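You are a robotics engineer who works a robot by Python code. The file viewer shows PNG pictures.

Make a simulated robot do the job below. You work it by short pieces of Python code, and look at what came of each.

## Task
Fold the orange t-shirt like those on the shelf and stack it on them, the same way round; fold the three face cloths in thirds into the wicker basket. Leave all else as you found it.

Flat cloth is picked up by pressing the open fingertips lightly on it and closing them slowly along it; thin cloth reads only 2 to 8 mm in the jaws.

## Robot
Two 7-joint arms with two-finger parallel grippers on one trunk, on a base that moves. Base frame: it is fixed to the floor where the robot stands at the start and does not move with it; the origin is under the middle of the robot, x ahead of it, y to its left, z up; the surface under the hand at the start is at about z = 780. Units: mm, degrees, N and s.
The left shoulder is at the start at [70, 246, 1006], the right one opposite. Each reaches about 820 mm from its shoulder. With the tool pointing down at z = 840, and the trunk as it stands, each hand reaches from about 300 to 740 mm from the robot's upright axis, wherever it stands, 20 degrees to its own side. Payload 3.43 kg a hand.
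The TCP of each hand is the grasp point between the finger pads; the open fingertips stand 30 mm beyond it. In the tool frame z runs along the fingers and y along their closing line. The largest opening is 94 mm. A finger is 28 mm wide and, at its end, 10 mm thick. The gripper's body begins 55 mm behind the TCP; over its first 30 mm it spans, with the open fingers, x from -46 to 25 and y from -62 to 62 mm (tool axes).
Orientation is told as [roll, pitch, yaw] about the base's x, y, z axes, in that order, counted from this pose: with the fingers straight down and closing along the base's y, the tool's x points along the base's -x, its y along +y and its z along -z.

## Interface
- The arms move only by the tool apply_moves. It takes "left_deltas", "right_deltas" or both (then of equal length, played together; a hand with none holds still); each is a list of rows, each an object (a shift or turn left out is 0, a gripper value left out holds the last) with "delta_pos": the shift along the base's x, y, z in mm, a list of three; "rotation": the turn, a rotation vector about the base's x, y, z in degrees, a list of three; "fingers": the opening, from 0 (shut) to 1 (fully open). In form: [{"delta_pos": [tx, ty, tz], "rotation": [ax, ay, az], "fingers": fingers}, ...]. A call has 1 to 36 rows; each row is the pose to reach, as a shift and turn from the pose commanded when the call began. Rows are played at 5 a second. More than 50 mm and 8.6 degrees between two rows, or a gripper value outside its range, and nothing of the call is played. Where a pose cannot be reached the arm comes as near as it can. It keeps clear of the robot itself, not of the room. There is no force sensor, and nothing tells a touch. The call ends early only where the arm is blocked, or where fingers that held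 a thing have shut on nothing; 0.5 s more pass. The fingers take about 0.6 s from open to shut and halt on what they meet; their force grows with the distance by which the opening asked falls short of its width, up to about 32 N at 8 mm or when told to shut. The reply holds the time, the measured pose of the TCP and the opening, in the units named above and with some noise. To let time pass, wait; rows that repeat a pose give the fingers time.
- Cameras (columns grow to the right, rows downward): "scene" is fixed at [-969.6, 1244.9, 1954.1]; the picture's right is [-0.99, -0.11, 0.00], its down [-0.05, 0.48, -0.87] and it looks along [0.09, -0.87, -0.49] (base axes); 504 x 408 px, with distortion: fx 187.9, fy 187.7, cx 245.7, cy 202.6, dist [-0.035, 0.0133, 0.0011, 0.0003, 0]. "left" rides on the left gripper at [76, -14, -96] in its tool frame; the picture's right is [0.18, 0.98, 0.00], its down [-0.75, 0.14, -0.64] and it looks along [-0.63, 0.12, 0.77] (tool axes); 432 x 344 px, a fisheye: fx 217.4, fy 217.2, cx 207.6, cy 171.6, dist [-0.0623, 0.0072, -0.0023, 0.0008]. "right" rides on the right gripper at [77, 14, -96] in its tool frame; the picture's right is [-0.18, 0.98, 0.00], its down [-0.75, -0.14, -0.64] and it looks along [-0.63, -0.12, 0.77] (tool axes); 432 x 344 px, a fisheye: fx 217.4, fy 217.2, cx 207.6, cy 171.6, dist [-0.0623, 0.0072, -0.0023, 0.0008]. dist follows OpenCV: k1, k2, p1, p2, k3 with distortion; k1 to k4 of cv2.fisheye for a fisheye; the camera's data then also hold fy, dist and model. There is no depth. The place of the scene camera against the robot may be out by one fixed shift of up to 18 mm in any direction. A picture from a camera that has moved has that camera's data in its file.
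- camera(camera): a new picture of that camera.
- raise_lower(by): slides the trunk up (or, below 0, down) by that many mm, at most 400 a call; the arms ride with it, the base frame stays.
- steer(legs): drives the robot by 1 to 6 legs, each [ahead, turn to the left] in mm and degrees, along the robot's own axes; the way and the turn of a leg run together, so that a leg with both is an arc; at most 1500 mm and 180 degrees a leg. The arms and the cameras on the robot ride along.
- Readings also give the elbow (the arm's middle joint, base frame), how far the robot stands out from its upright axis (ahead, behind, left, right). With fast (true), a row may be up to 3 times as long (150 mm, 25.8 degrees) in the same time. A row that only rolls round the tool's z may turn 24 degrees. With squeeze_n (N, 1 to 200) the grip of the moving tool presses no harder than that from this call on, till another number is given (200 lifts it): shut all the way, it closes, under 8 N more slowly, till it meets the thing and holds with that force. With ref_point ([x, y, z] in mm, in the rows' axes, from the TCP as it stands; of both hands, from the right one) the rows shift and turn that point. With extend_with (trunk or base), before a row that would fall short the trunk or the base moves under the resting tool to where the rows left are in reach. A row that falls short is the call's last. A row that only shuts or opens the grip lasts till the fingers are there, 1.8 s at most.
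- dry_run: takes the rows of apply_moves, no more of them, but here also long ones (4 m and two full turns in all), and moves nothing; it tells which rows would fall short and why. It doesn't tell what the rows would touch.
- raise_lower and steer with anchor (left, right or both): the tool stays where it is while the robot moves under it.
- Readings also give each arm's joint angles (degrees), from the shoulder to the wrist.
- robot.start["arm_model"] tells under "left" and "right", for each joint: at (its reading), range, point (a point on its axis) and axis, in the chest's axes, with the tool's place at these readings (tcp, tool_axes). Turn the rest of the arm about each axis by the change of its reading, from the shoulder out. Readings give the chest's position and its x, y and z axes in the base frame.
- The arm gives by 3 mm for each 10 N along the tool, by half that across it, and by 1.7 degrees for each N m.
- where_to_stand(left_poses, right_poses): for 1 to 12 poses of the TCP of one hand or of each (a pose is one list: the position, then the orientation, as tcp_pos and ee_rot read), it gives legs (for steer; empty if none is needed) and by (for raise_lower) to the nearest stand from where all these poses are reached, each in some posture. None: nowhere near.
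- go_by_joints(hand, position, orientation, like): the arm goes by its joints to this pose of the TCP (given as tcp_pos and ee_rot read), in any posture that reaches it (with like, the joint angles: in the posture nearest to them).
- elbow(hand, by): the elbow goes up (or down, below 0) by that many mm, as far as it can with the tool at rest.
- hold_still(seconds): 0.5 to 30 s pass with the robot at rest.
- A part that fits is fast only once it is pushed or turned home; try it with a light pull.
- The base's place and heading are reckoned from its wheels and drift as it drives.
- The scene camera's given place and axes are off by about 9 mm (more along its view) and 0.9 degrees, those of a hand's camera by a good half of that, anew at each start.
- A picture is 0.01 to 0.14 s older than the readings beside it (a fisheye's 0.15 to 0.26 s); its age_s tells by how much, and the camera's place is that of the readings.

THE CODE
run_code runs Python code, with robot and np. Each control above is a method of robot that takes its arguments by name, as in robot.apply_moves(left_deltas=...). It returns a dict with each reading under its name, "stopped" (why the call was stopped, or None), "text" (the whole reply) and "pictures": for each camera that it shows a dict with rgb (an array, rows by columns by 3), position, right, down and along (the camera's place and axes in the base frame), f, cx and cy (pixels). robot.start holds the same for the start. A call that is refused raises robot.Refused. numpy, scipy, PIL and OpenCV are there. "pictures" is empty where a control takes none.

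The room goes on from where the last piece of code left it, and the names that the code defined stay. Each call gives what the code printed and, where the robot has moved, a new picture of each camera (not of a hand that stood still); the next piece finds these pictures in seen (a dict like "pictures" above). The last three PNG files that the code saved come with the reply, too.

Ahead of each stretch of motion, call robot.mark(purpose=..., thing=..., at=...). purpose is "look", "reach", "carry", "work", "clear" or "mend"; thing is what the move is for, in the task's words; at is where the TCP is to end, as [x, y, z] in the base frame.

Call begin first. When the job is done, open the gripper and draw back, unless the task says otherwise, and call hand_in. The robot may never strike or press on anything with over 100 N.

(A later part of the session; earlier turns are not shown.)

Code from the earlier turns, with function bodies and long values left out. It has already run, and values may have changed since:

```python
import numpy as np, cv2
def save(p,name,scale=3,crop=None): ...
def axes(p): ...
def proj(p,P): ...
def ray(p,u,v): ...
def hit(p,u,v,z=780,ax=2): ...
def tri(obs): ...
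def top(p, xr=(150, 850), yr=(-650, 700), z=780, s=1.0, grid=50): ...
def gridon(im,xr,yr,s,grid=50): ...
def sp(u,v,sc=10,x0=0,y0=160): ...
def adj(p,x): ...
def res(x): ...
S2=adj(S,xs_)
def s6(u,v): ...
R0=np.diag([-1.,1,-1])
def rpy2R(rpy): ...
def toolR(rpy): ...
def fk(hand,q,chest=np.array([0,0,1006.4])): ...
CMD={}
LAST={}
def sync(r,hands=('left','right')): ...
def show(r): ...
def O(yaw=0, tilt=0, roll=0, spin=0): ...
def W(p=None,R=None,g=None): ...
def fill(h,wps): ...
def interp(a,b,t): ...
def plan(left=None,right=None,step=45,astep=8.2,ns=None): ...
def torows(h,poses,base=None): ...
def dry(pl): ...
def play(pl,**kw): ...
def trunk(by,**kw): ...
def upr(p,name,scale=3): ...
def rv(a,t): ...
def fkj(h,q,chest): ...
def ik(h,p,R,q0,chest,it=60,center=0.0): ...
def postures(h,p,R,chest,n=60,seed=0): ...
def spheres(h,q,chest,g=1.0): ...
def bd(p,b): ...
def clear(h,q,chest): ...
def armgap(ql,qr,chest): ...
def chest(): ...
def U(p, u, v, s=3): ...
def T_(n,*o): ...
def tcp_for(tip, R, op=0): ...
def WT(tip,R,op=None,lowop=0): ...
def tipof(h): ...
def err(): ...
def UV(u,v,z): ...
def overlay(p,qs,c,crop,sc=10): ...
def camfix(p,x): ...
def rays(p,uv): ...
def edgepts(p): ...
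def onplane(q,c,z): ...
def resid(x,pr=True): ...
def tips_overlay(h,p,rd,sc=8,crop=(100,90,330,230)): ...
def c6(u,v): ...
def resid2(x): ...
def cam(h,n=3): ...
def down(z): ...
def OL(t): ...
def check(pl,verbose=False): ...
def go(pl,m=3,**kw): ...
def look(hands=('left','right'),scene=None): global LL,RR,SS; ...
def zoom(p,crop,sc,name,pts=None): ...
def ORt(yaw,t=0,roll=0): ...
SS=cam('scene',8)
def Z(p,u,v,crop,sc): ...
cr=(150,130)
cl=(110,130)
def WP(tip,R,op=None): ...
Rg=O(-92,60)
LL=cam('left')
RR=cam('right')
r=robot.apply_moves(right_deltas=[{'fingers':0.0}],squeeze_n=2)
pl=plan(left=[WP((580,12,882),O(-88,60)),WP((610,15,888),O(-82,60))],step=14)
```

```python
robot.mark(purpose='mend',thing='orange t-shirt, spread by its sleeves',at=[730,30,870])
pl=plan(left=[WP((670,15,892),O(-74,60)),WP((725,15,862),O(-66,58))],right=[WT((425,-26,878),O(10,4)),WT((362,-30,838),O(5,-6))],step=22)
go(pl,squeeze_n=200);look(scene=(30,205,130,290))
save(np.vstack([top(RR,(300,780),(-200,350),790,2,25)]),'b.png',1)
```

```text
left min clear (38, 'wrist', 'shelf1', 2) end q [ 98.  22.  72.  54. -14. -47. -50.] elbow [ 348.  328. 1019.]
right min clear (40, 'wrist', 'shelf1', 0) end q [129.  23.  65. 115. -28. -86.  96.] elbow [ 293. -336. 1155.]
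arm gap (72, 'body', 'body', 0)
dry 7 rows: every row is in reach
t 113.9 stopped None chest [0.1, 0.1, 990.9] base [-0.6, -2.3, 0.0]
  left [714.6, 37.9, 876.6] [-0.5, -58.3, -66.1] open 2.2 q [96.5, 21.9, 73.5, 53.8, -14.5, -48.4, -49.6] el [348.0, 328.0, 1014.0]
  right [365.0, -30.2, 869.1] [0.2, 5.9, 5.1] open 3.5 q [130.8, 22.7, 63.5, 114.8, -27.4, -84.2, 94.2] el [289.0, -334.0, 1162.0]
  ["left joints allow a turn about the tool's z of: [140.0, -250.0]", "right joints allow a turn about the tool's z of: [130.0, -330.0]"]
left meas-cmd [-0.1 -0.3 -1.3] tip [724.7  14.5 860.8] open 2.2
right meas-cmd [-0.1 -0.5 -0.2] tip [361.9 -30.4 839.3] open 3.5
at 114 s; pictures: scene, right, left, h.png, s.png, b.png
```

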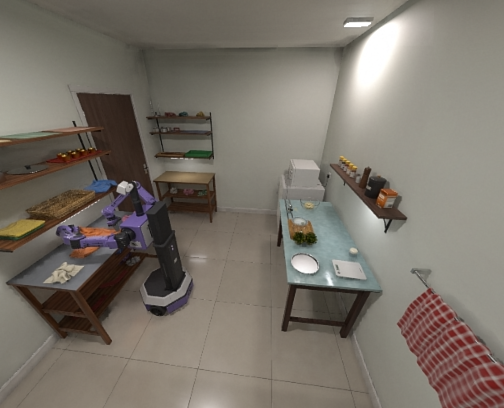

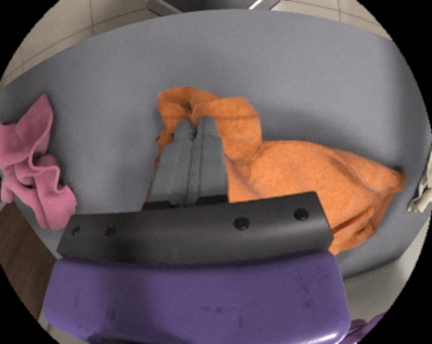

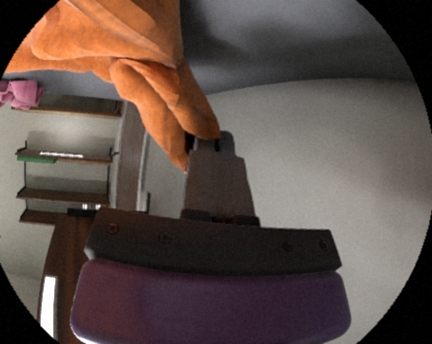

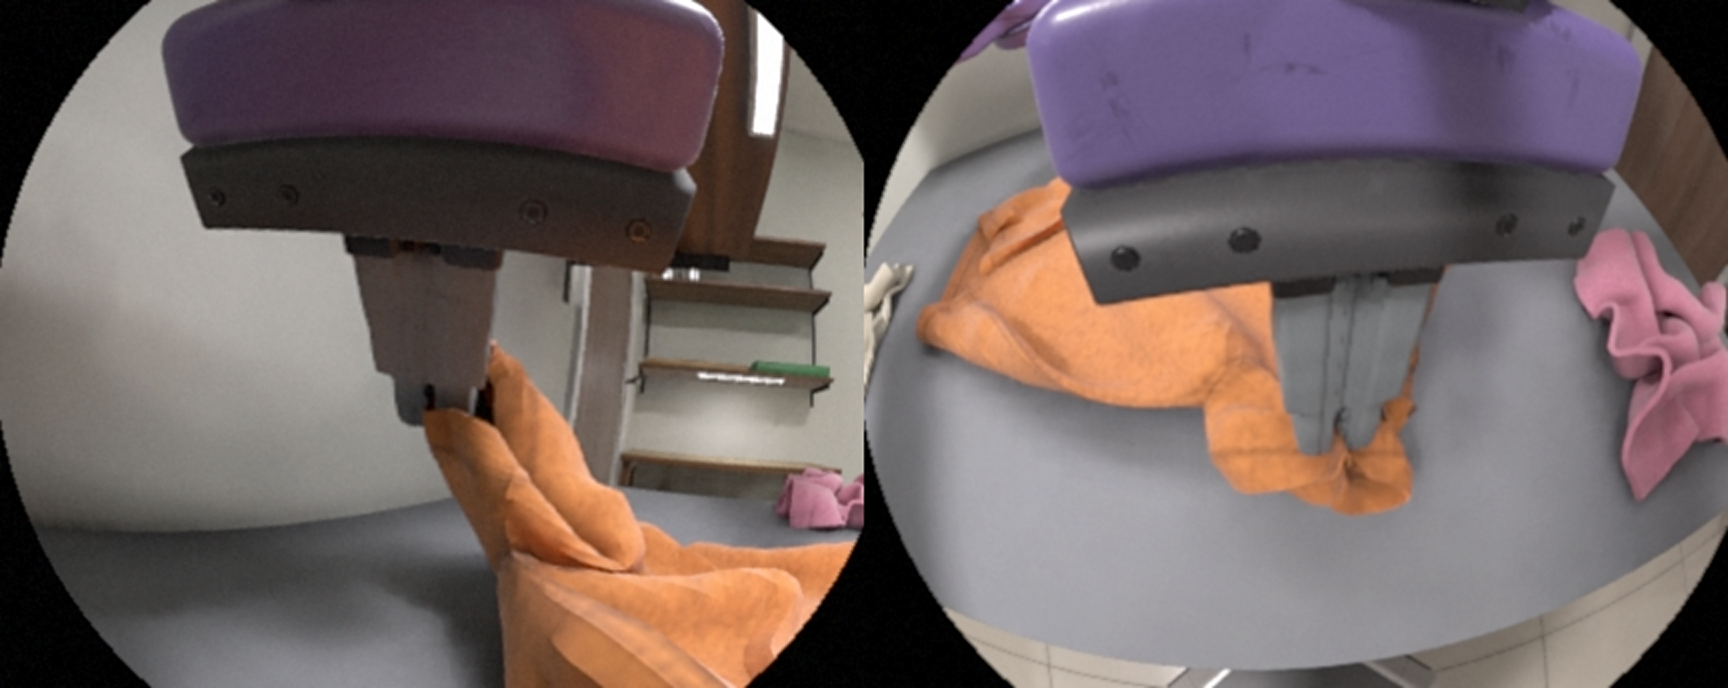

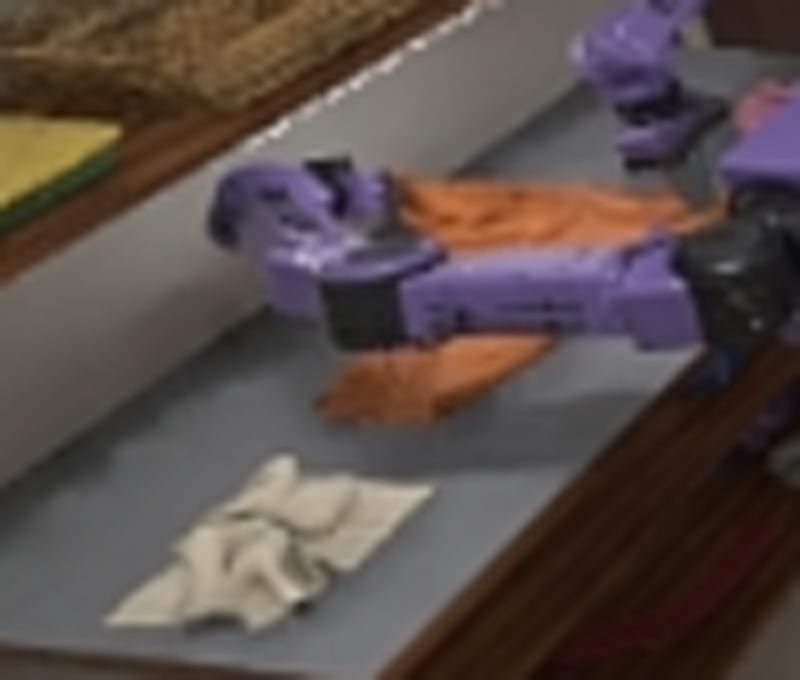

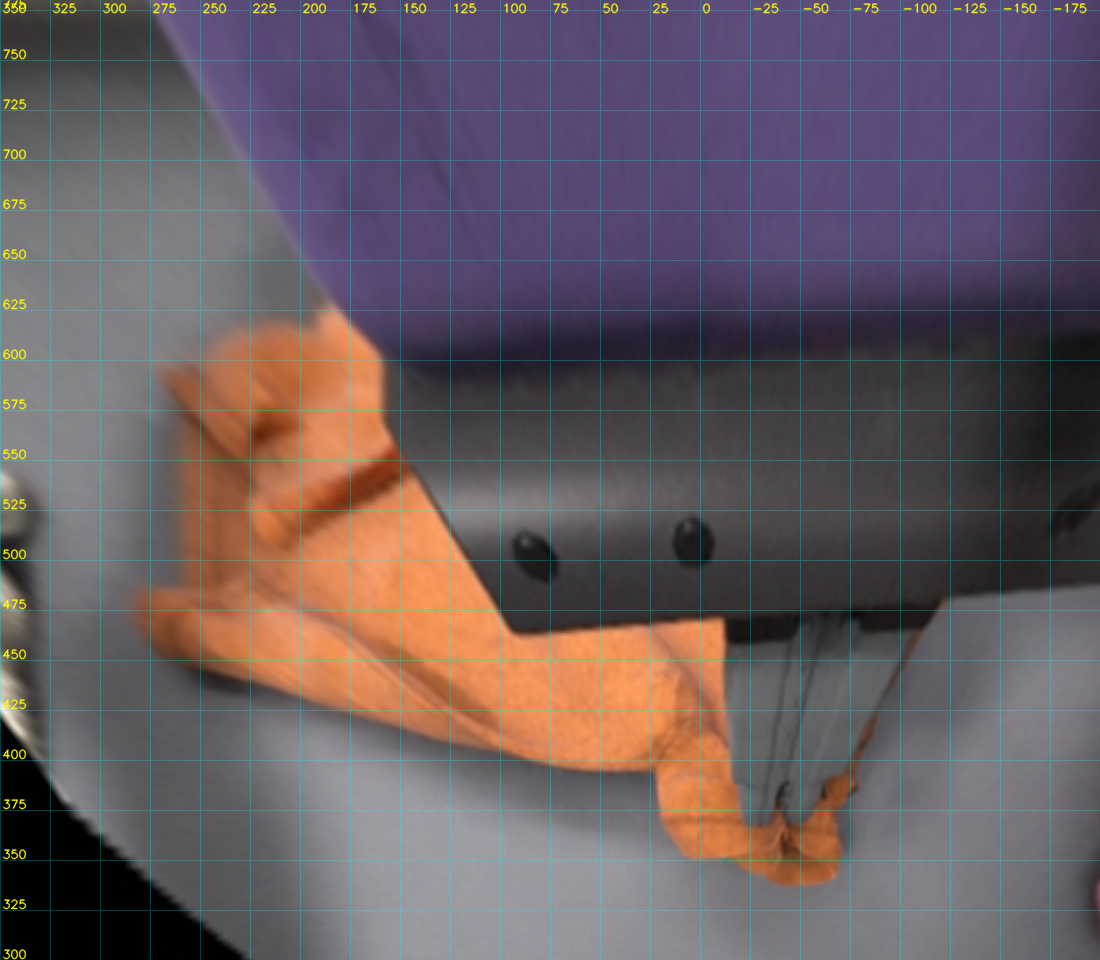

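```python
pl=plan(left=[WP((732,14,832),O(-56,48)),WT((738,12,797),O(-48,38))],right=[WT((350,-30,815),O(3,-6)),WT((338,-30,792),O(0,-4))],step=14)
go(pl);look(scene=(30,205,130,290))
```

```text
left min clear (38, 'fore', 'shelf1', 3) end q [106.   7.  50.  49. -23. -45. -15.] elbow [ 354.  259. 1052.]
right min clear (93, 'body', 'table', 3) end q [129.  22.  61. 122. -38. -74. 103.] elbow [ 296. -329. 1154.]
arm gap (166, 'fore', 'wrist', 3)
dry 4 rows: every row is in reach
t 115.4 stopped None chest [0.2, 0.1, 989.8] base [-0.6, -2.3, 0.0]
  left [726.0, 25.3, 828.0] [-0.5, -38.0, -48.0] open 2.2 q [105.8, 6.8, 49.5, 48.3, -21.5, -45.6, -16.4] el [354.0, 258.0, 1050.0]
  right [340.6, -30.8, 822.5] [0.2, 3.9, 0.1] open 3.5 q [129.9, 21.5, 59.9, 122.1, -37.5, -73.2, 101.8] el [293.0, -328.0, 1157.0]
  ["left joints allow a turn about the tool's z of: [170.0, -220.0]", "right joints allow a turn about the tool's z of: [130.0, -330.0]"]
left meas-cmd [ 0.4 -0.4 -1.3] tip [738.2  11.4 804.4] open 2.2
right meas-cmd [ 0.5 -0.8 -0.4] tip [338.6 -30.7 792.6] open 3.5
at 116 s; pictures: scene, right, left, h.png, s.png
```

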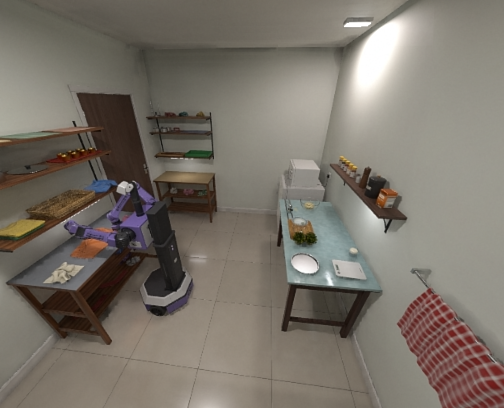

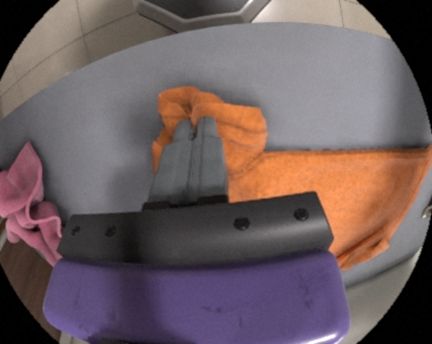

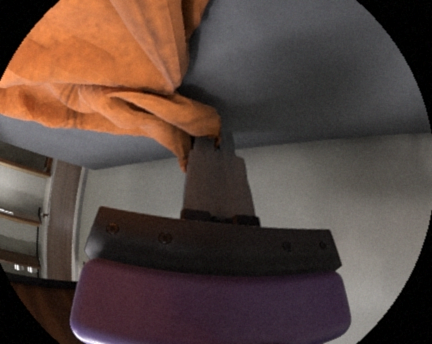

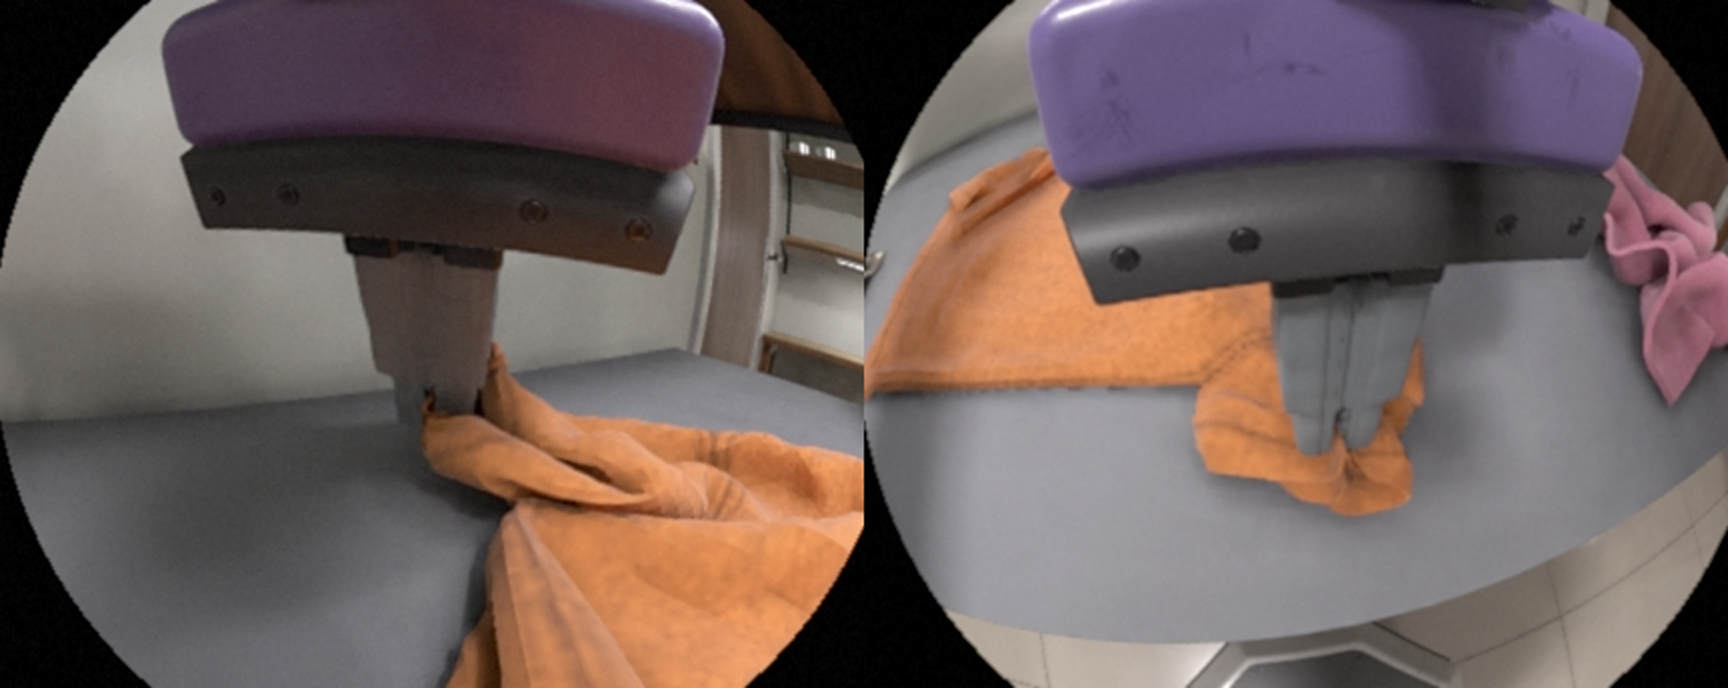

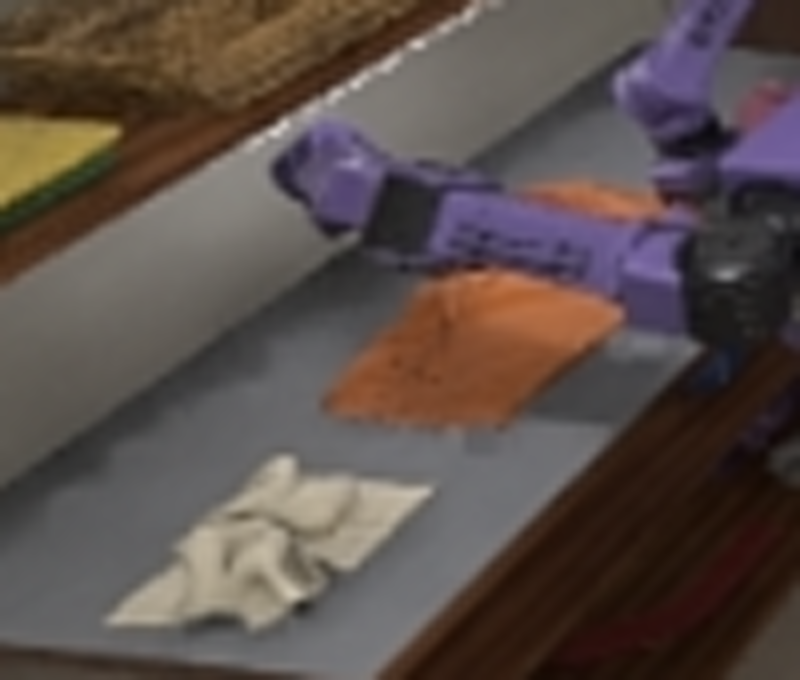

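```python
robot.mark(purpose='clear',thing='orange t-shirt, spread out again',at=[470,260,930])
zl=toolR(LAST['left_ee_rot'])[:,2]
pl=plan(left=[W(g=24/94),W(CMD['left']['p']-28*zl+[4,0,6],g=30/94),WT((660,110,850),O(-42,42),50),WT((560,200,862),O(-20,30),70),WT((490,250,900),O(0,16),80)],
        right=[W(g=24/94),WT((338,-30,825),O(0,-2),30),WT((380,-45,870),O(0,4),50),WT((430,-55,905),O(0,8),70),WT((470,-60,925),O(0,12),80)],ns=[2,2,0,0,0])
go(pl);look(scene=(30,205,130,290))
save(np.vstack([top(LL,(270,820),(-200,350),786,1.5,50),top(RR,(270,820),(-200,350),786,1.5,50)]),'b.png',1)
```

```text
left min clear (8, 'wrist', 'shelf1', 7) end q [170.  28.  15. 117. -27. -59.  48.] elbow [ 144.  378. 1239.]
right min clear (52, 'wrist', 'shelf1', 13) end q [133.  28.  68. 105. -36. -94.  97.] elbow [ 272. -358. 1167.]
arm gap (142, 'body', 'body', 9)
dry 14 rows: every row is in reach
t 129.1 stopped None chest [0.2, -0.5, 990.4] base [-0.6, -2.3, 0.0]
  left [481.9, 249.1, 931.3] [-0.6, -16.3, 0.0] open 80.5 q [169.6, 29.1, 14.6, 116.9, -28.1, -58.0, 48.0] el [144.0, 381.0, 1238.0]
  right [464.1, -60.5, 956.5] [0.0, -12.1, 0.2] open 80.2 q [138.5, 26.2, 62.9, 105.2, -34.2, -88.5, 92.8] el [260.0, -350.0, 1185.0]
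  ["left joints allow a turn about the tool's z of: [250.0, -120.0]", "right joints allow a turn about the tool's z of: [120.0, -320.0]"]
left meas-cmd [ 0.2 -0.9 -1.4] tip [490.3 248.8 902.5] open 80.5
right meas-cmd [ 0.3 -0.5 -0.8] tip [470.4 -60.5 927.2] open 80.2
at 129 s; pictures: scene, right, left, h.png, s.png, b.png
```

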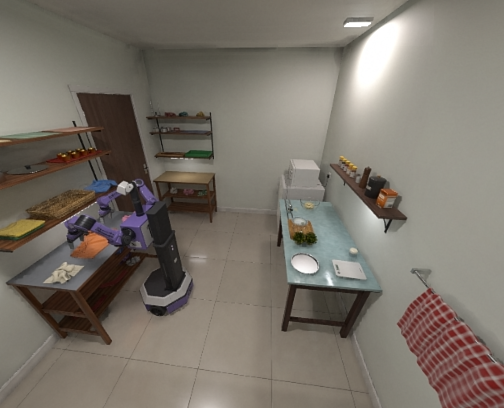

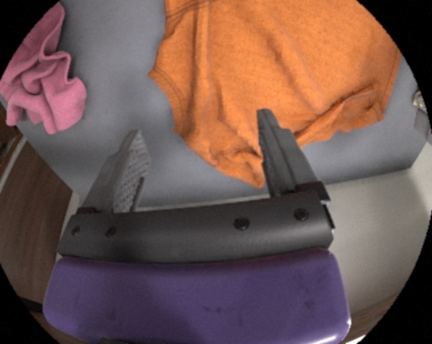

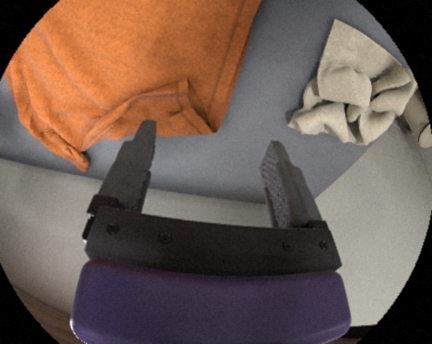

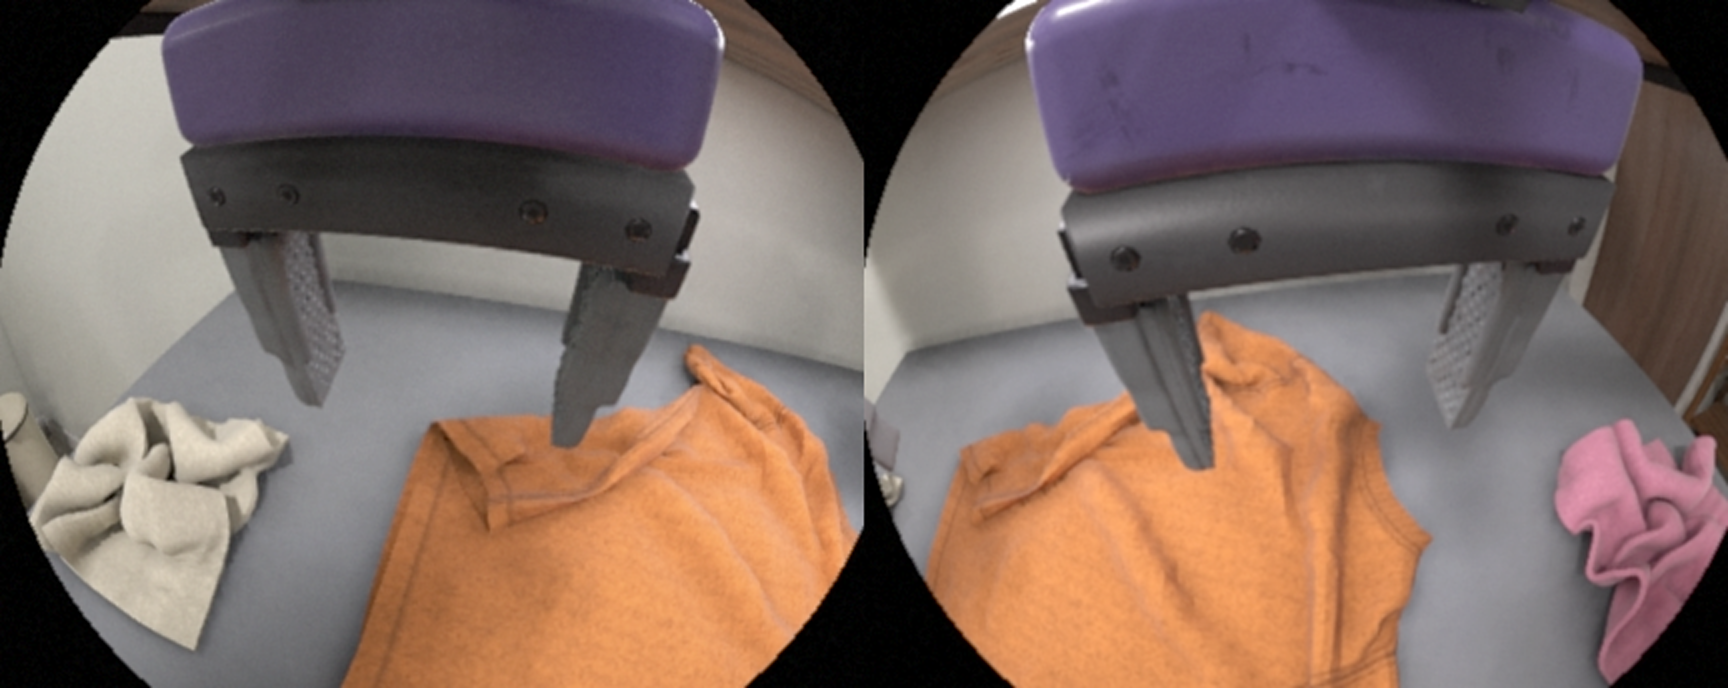

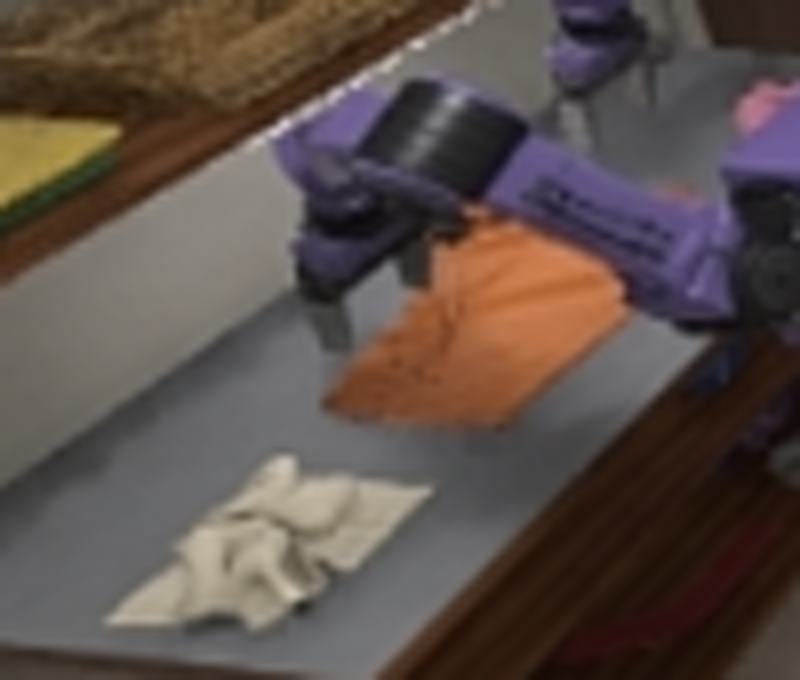

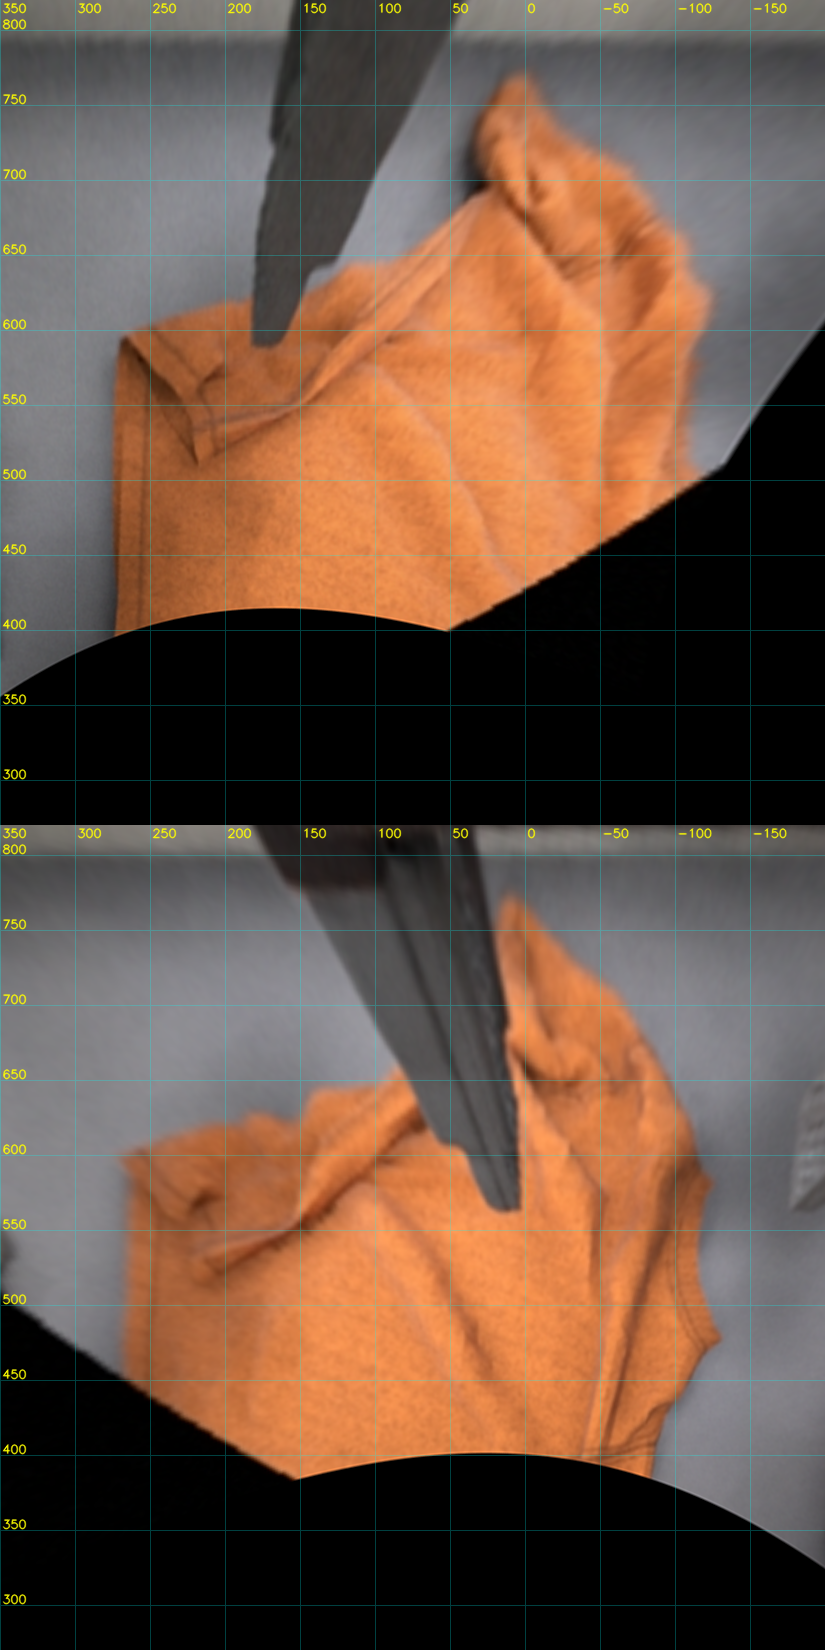

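```python
Lprev=LL;Rprev=RR
robot.mark(purpose='mend',thing='orange t-shirt, smooth the shoulders and open the far hem corner',at=[531,-108,812])
pl=plan(left=[WT((490,235,845),O(10,8,0,-45),60),WT((533,210,812),O(25,0,0,-90),48)],right=[WT((485,-90,845),O(0,8,0,50),94),WT((531,-108,805),O(2,0,0,90),94)],step=35)
go(pl);look()
save(np.hstack([top(LL,(430,660),(120,320),790,3,25),top(RR,(430,660),(-190,10),787,3,25)]),'b.png',1)
```

```text
left min clear (3, 'wrist', 'shelf1', 10) end q [125.  39.  51.  95. -38. -88.   4.] elbow [ 276.  411. 1112.]
right min clear (9, 'wrist', 'shelf1', 10) end q [107.  31.  73.  90. -45. -99.  -5.] elbow [ 324. -370. 1061.]
arm gap (166, 'body', 'body', 3)
dry 13 rows: every row is in reach
t 132.3 stopped None chest [-0.1, 0.0, 990.5] base [-0.6, -2.3, 0.0]
  left [532.8, 209.0, 840.8] [-0.5, 0.0, -65.3] open 48.3 q [134.7, 30.1, 35.3, 94.7, -28.3, -76.9, -7.3] el [271.0, 377.0, 1156.0]
  right [530.6, -108.8, 834.4] [0.2, -0.1, 92.1] open 92.3 q [106.0, 31.2, 74.9, 90.5, -45.0, -100.5, -4.4] el [324.0, -372.0, 1056.0]
  ["left joints allow a turn about the tool's z of: [190.0, -230.0]", "right joints allow a turn about the tool's z of: [230.0, -200.0]"]
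left meas-cmd [-0.2 -1.  -1.2] tip [532.6 208.9 810.8] open 48.3
right meas-cmd [-0.4 -0.8 -0.6] tip [ 530.5 -108.8  804.4] open 92.3
at 132 s; pictures: scene, right, left, h.png, b.png
```

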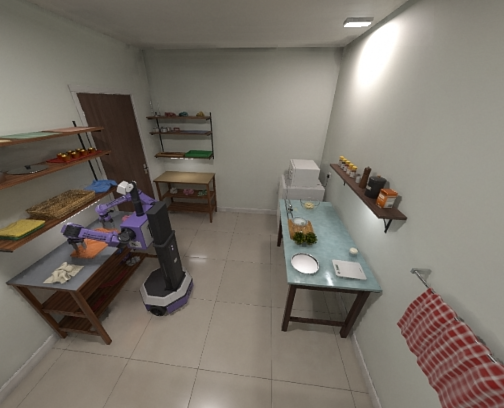

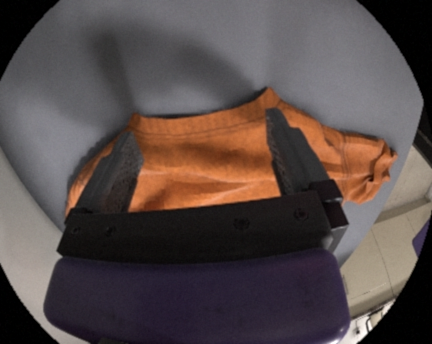

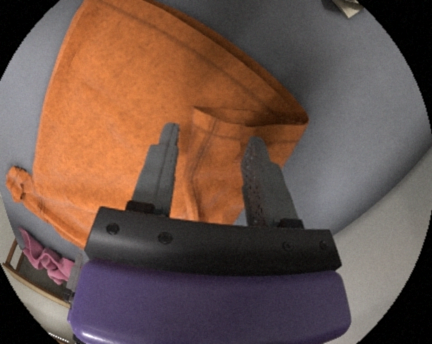

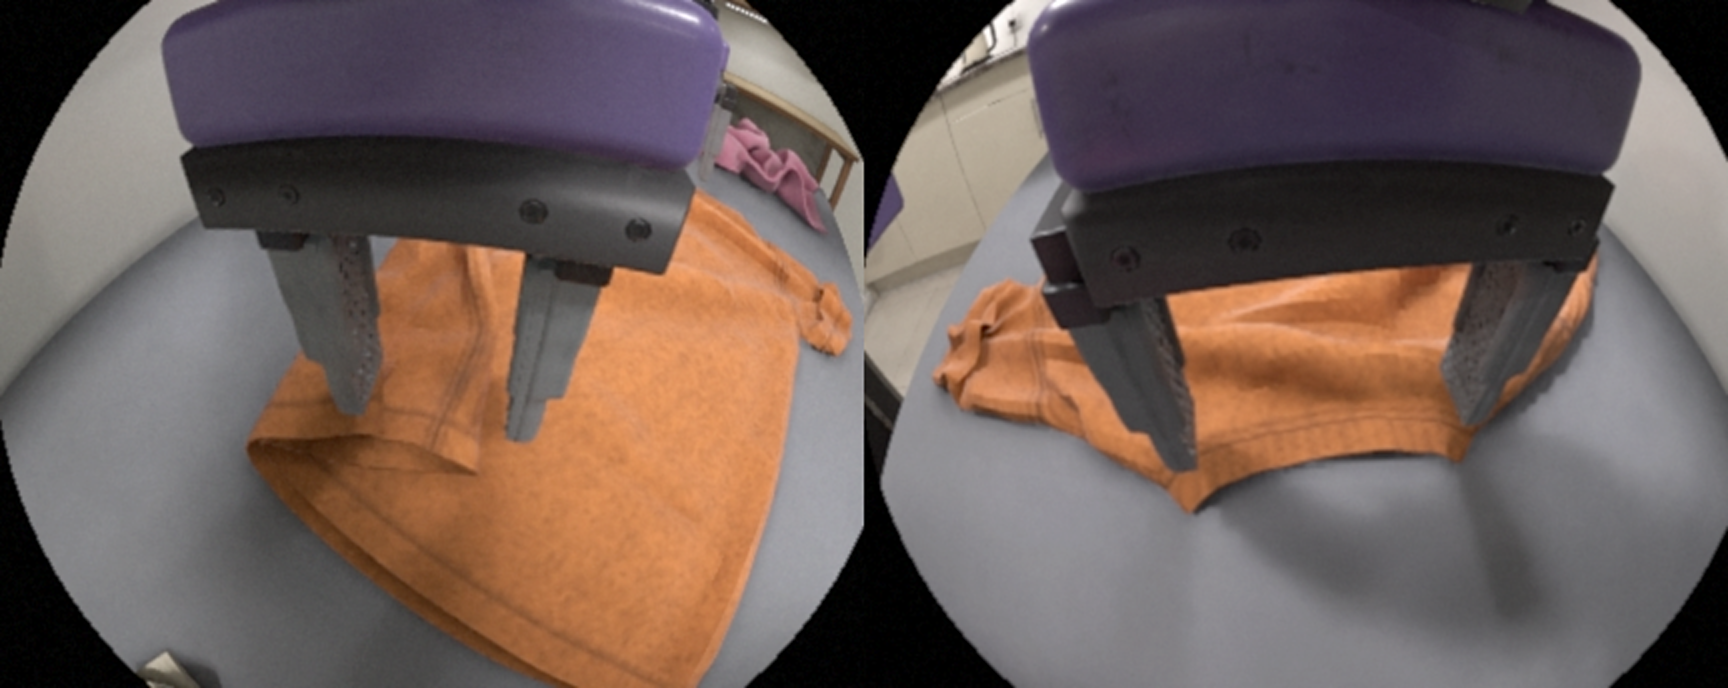

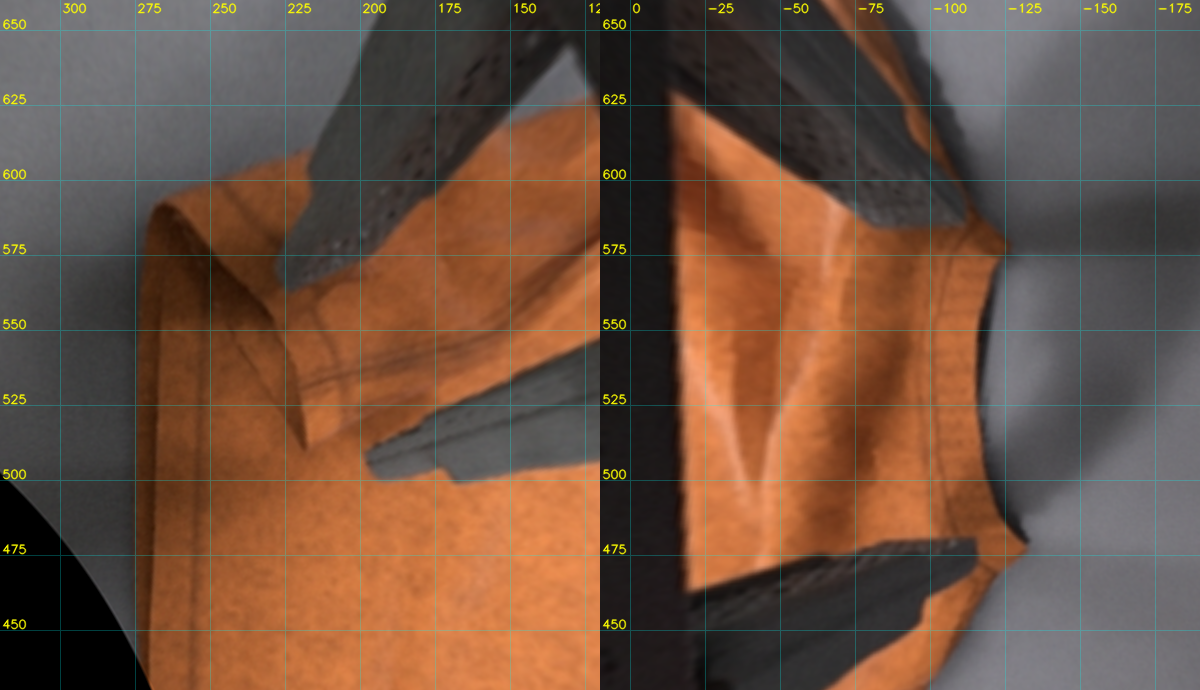

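```python
Rl=O(24,0,0,-90);Rr=O(2,0,0,90)
pl=plan(left=[WT((531,206,790),Rl,48),WT((531,206,785.3),Rl,48),WT((541,210.5,785.3),Rl,6),W(g=0),WT((545,214,812),Rl)],right=[WT((529,-105,786),Rr),WT((529,-105,780.8),Rr)],ns=[0,2,7,1,2])
go(pl);look()
```

```text
left min clear (8, 'wrist', 'shelf1', 12) end q [129.  34.  43.  92. -33. -83.  -4.] elbow [ 278.  391. 1133.]
right min clear (34, 'wrist', 'shelf1', 0) end q [110.  29.  66.  91. -45. -91.  -8.] elbow [ 325. -362. 1069.]
arm gap (187, 'wrist', 'wrist', 0)
dry 13 rows: every row is in reach
t 135.6 stopped None chest [-0.4, -0.0, 990.6] base [-0.6, -2.3, 0.0]
  left [544.6, 214.0, 841.2] [-0.3, -0.1, -66.2] open 3.8 q [132.9, 30.1, 36.3, 91.6, -28.4, -78.1, -9.1] el [276.0, 376.0, 1150.0]
  right [529.3, -105.4, 812.6] [0.0, -0.1, 92.0] open 92.3 q [104.3, 30.7, 73.7, 91.0, -48.1, -97.3, -4.9] el [327.0, -370.0, 1048.0]
  ["left joints allow a turn about the tool's z of: [190.0, -230.0]", "right joints allow a turn about the tool's z of: [230.0, -200.0]"]
left meas-cmd [-0.4  0.  -0.8] tip [544.5 213.9 811.2] open 3.8
right meas-cmd [ 0.3 -0.4  1.8] tip [ 529.3 -105.3  782.6] open 92.3
at 136 s; pictures: scene, right, left, h.png
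```

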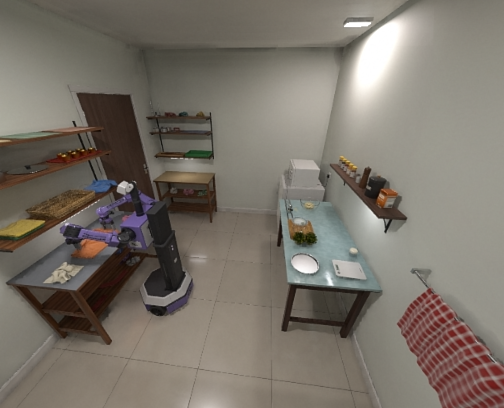

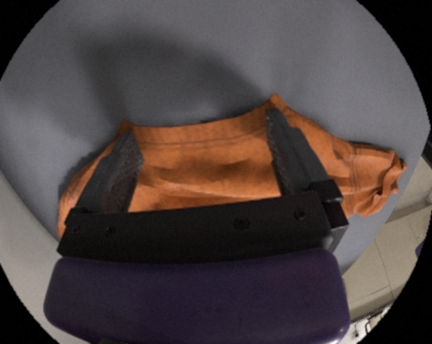

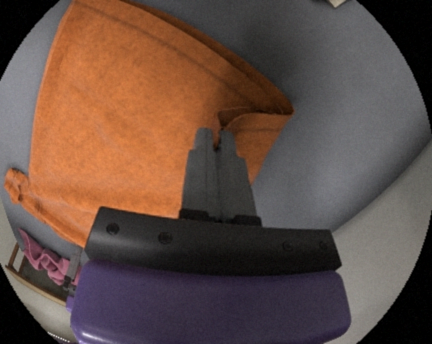

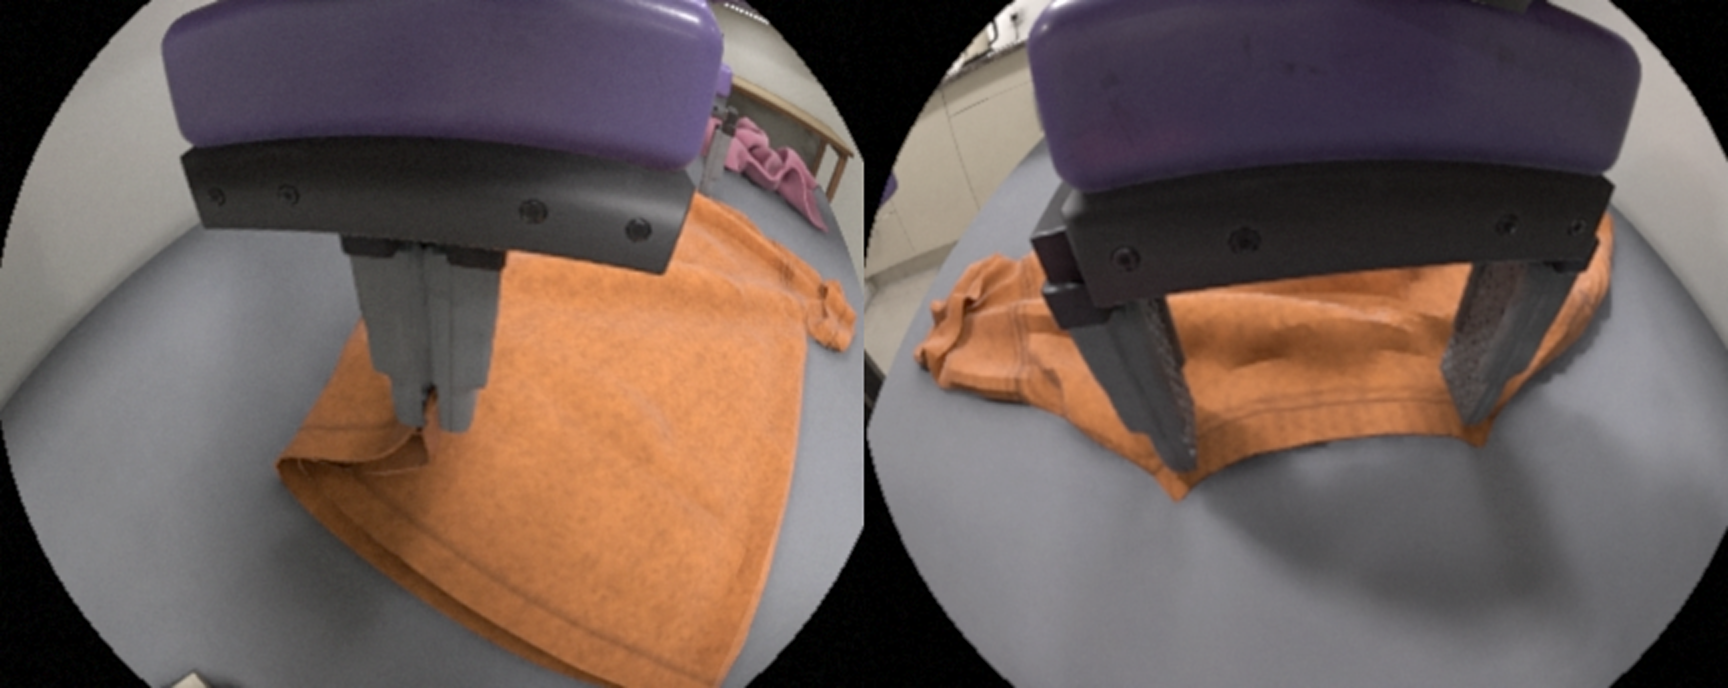

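```python
pl=plan(left=[WT((585,228,820),O(16,18,0,-90)),WT((635,243,816),O(8,14,0,-90)),WT((674,251,797),O(2,4,0,-90))],right=[WT((529,-117,780.8),Rr),WT((528,-132,780.8),Rr),WT((527,-150,780.8),Rr)],step=15)
go(pl);look(scene=(30,205,130,290))
save(np.hstack([top(LL,(350,750),(100,330),786,2,25),top(RR,(350,750),(-230,10),786,2,25)]),'b.png',1)
```

```text
left min clear (5, 'fore', 'shelf1', 6) end q [109.  22.  51.  51. -31. -90. -42.] elbow [ 337.  334. 1065.]
right min clear (40, 'wrist', 'shelf1', 0) end q [110.  36.  66.  95. -47. -93. -11.] elbow [ 308. -396. 1065.]
arm gap (198, 'wrist', 'wrist', 0)
dry 11 rows: every row is in reach
t 138.4 stopped None chest [-0.3, 0.5, 990.2] base [-0.6, -2.3, 0.0]
  left [671.2, 251.1, 827.2] [3.8, -0.2, -87.8] open 3.8 q [111.1, 20.9, 46.2, 50.8, -26.8, -87.9, -44.0] el [337.0, 329.0, 1071.0]
  right [527.3, -148.5, 812.6] [0.1, -0.4, 92.1] open 92.3 q [104.5, 38.1, 73.6, 94.6, -48.9, -98.0, -8.0] el [310.0, -402.0, 1044.0]
  ["left joints allow a turn about the tool's z of: [140.0, -240.0]", "right joints allow a turn about the tool's z of: [240.0, -200.0]"]
left meas-cmd [-0.7  0.2 -0.4] tip [673.2 251.1 797.3] open 3.8
right meas-cmd [0.3 1.5 1.8] tip [ 527.2 -148.3  782.6] open 92.3
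at 138 s; pictures: scene, right, left, h.png, s.png, b.png
```

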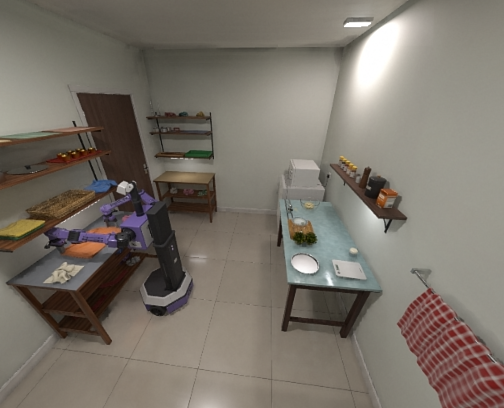

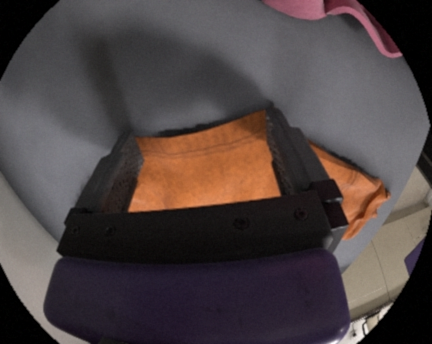

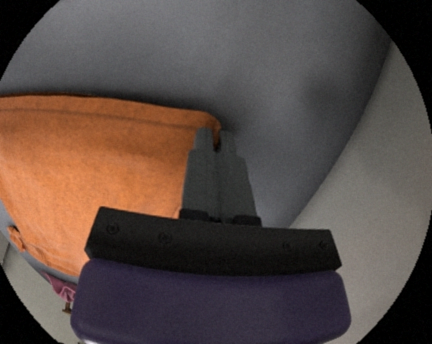

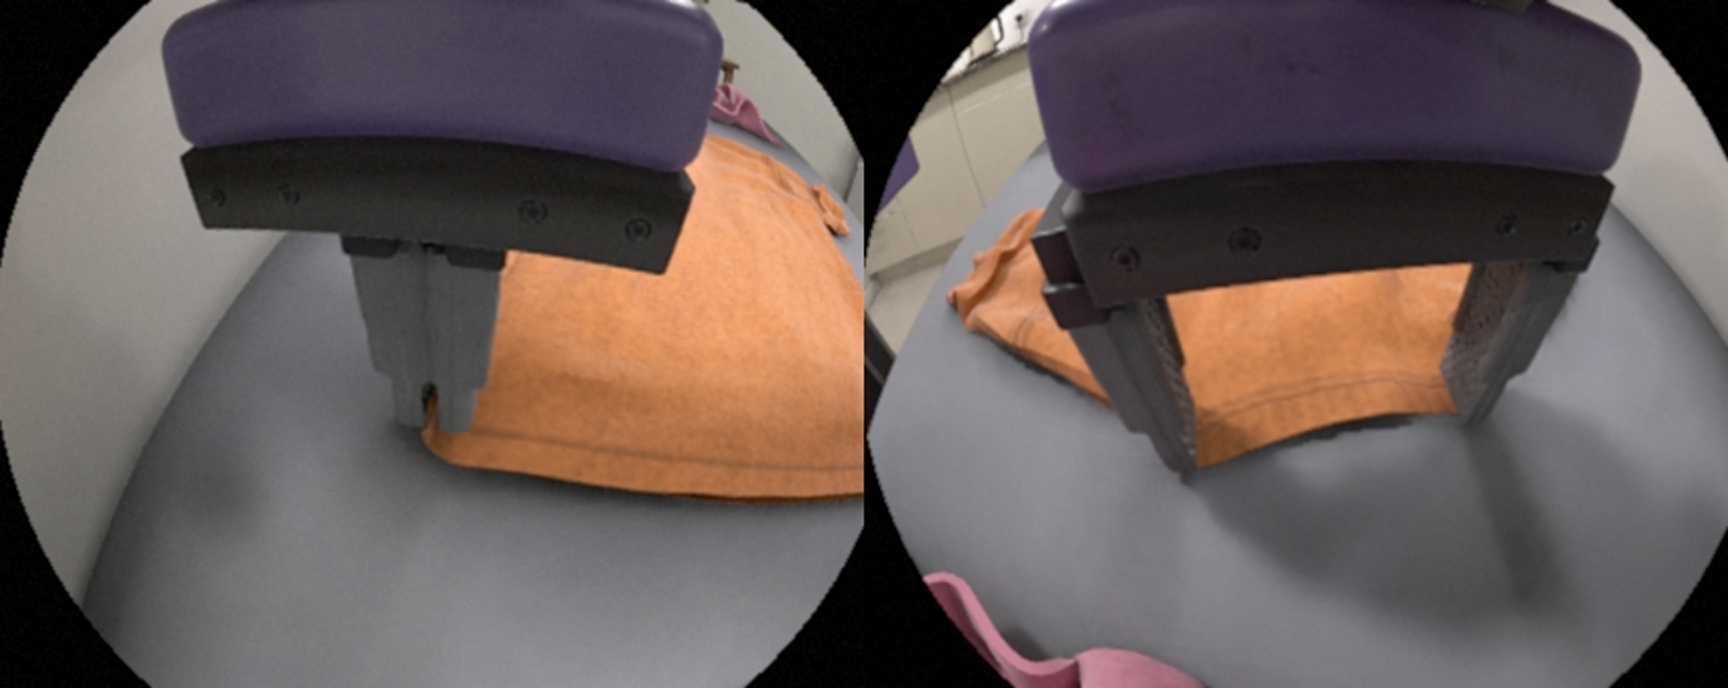

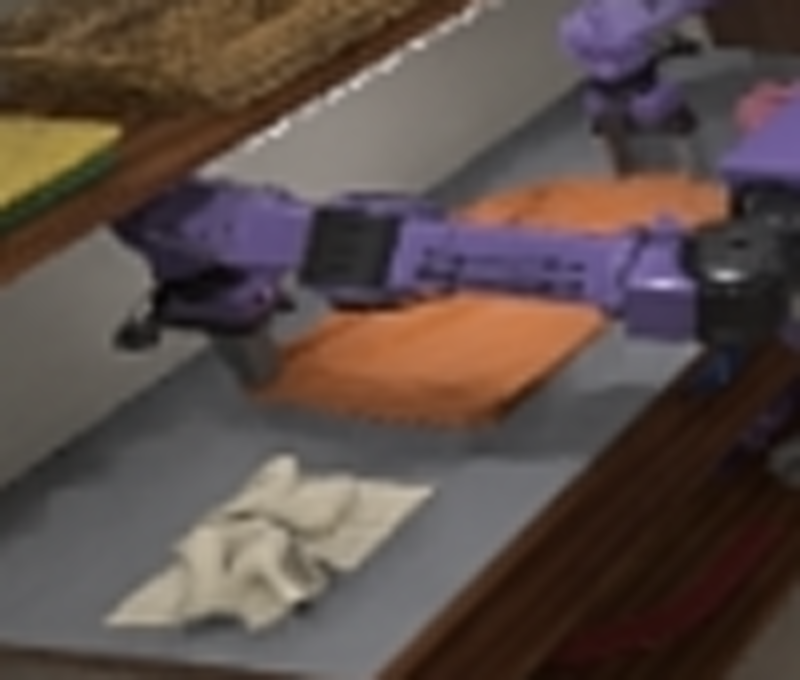

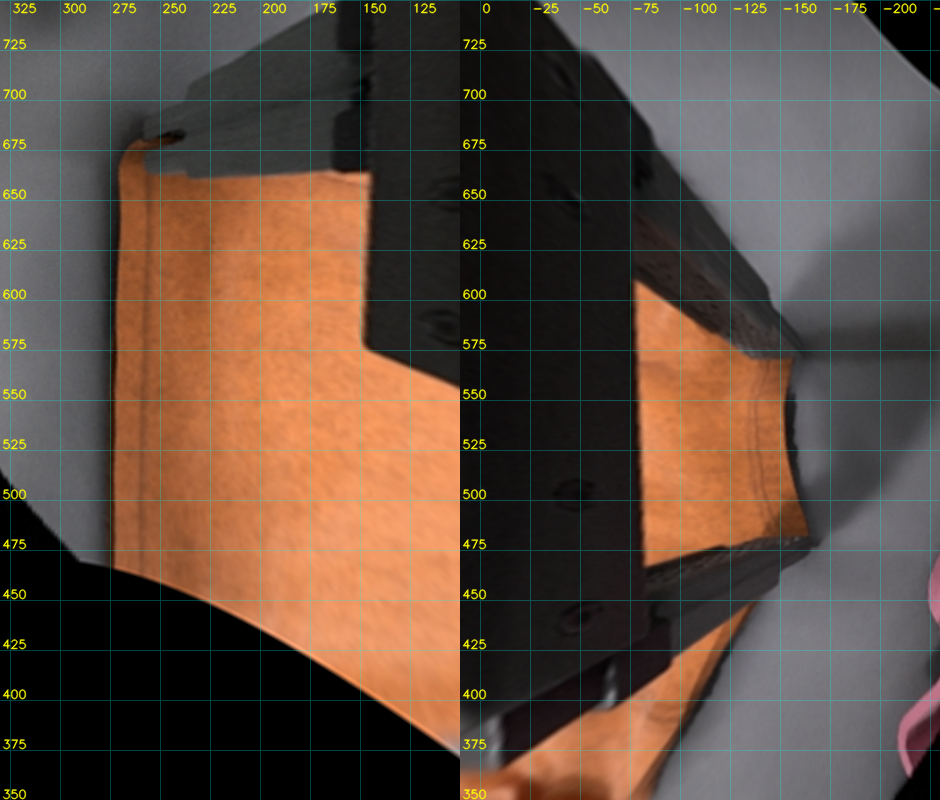

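```python
print(hit(SS,*sp(495,423,8,30,205),782).round(), hit(S2,*sp(960,1003),782).round())
robot.mark(purpose='reach',thing='orange t-shirt, far sleeve tip',at=[735,-15,820])
pl=plan(right=[WT((527,-150,805),O(2,4,0,86),90),WT((560,-105,838),O(15,26,0,45),60),WT((660,-50,845),O(24,36,0,0),46)],step=35)
go(pl);look(('right',))
save(top(RR,(520,830),(-180,150),790,3.5,25),'b.png',1)
```

```text
[402. 269. 782.] [347. 288. 782.]
right min clear (6, 'wrist', 'shelf1', 9) end q [109.  28.  71.  87. -78. -61.  56.] elbow [ 326. -357. 1069.]
arm gap (200, 'wrist', 'body', 10)
dry 11 rows: every row is in reach
t 141.2 stopped None chest [0.0, 0.0, 989.6] base [-0.6, -2.3, 0.0]
  left [672.0, 250.7, 826.6] [3.8, -0.2, -88.2] open 3.8 q [111.0, 20.8, 46.3, 50.6, -26.8, -87.9, -44.5] el [337.0, 329.0, 1070.0]
  right [643.9, -57.6, 876.9] [0.0, -36.2, 24.0] open 46.2 q [106.0, 29.1, 75.5, 87.0, -80.7, -63.8, 57.0] el [329.0, -362.0, 1056.0]
  ["right joints allow a turn about the tool's z of: [190.0, -230.0]"]
left meas-cmd [ 0.1 -0.2 -1. ] tip [674.  250.7 796.7] open 3.8
right meas-cmd [ 0.  -0.4 -0.6] tip [660.1 -50.4 852.7] open 46.2
at 141 s; pictures: scene, right, h.png, b.png
```

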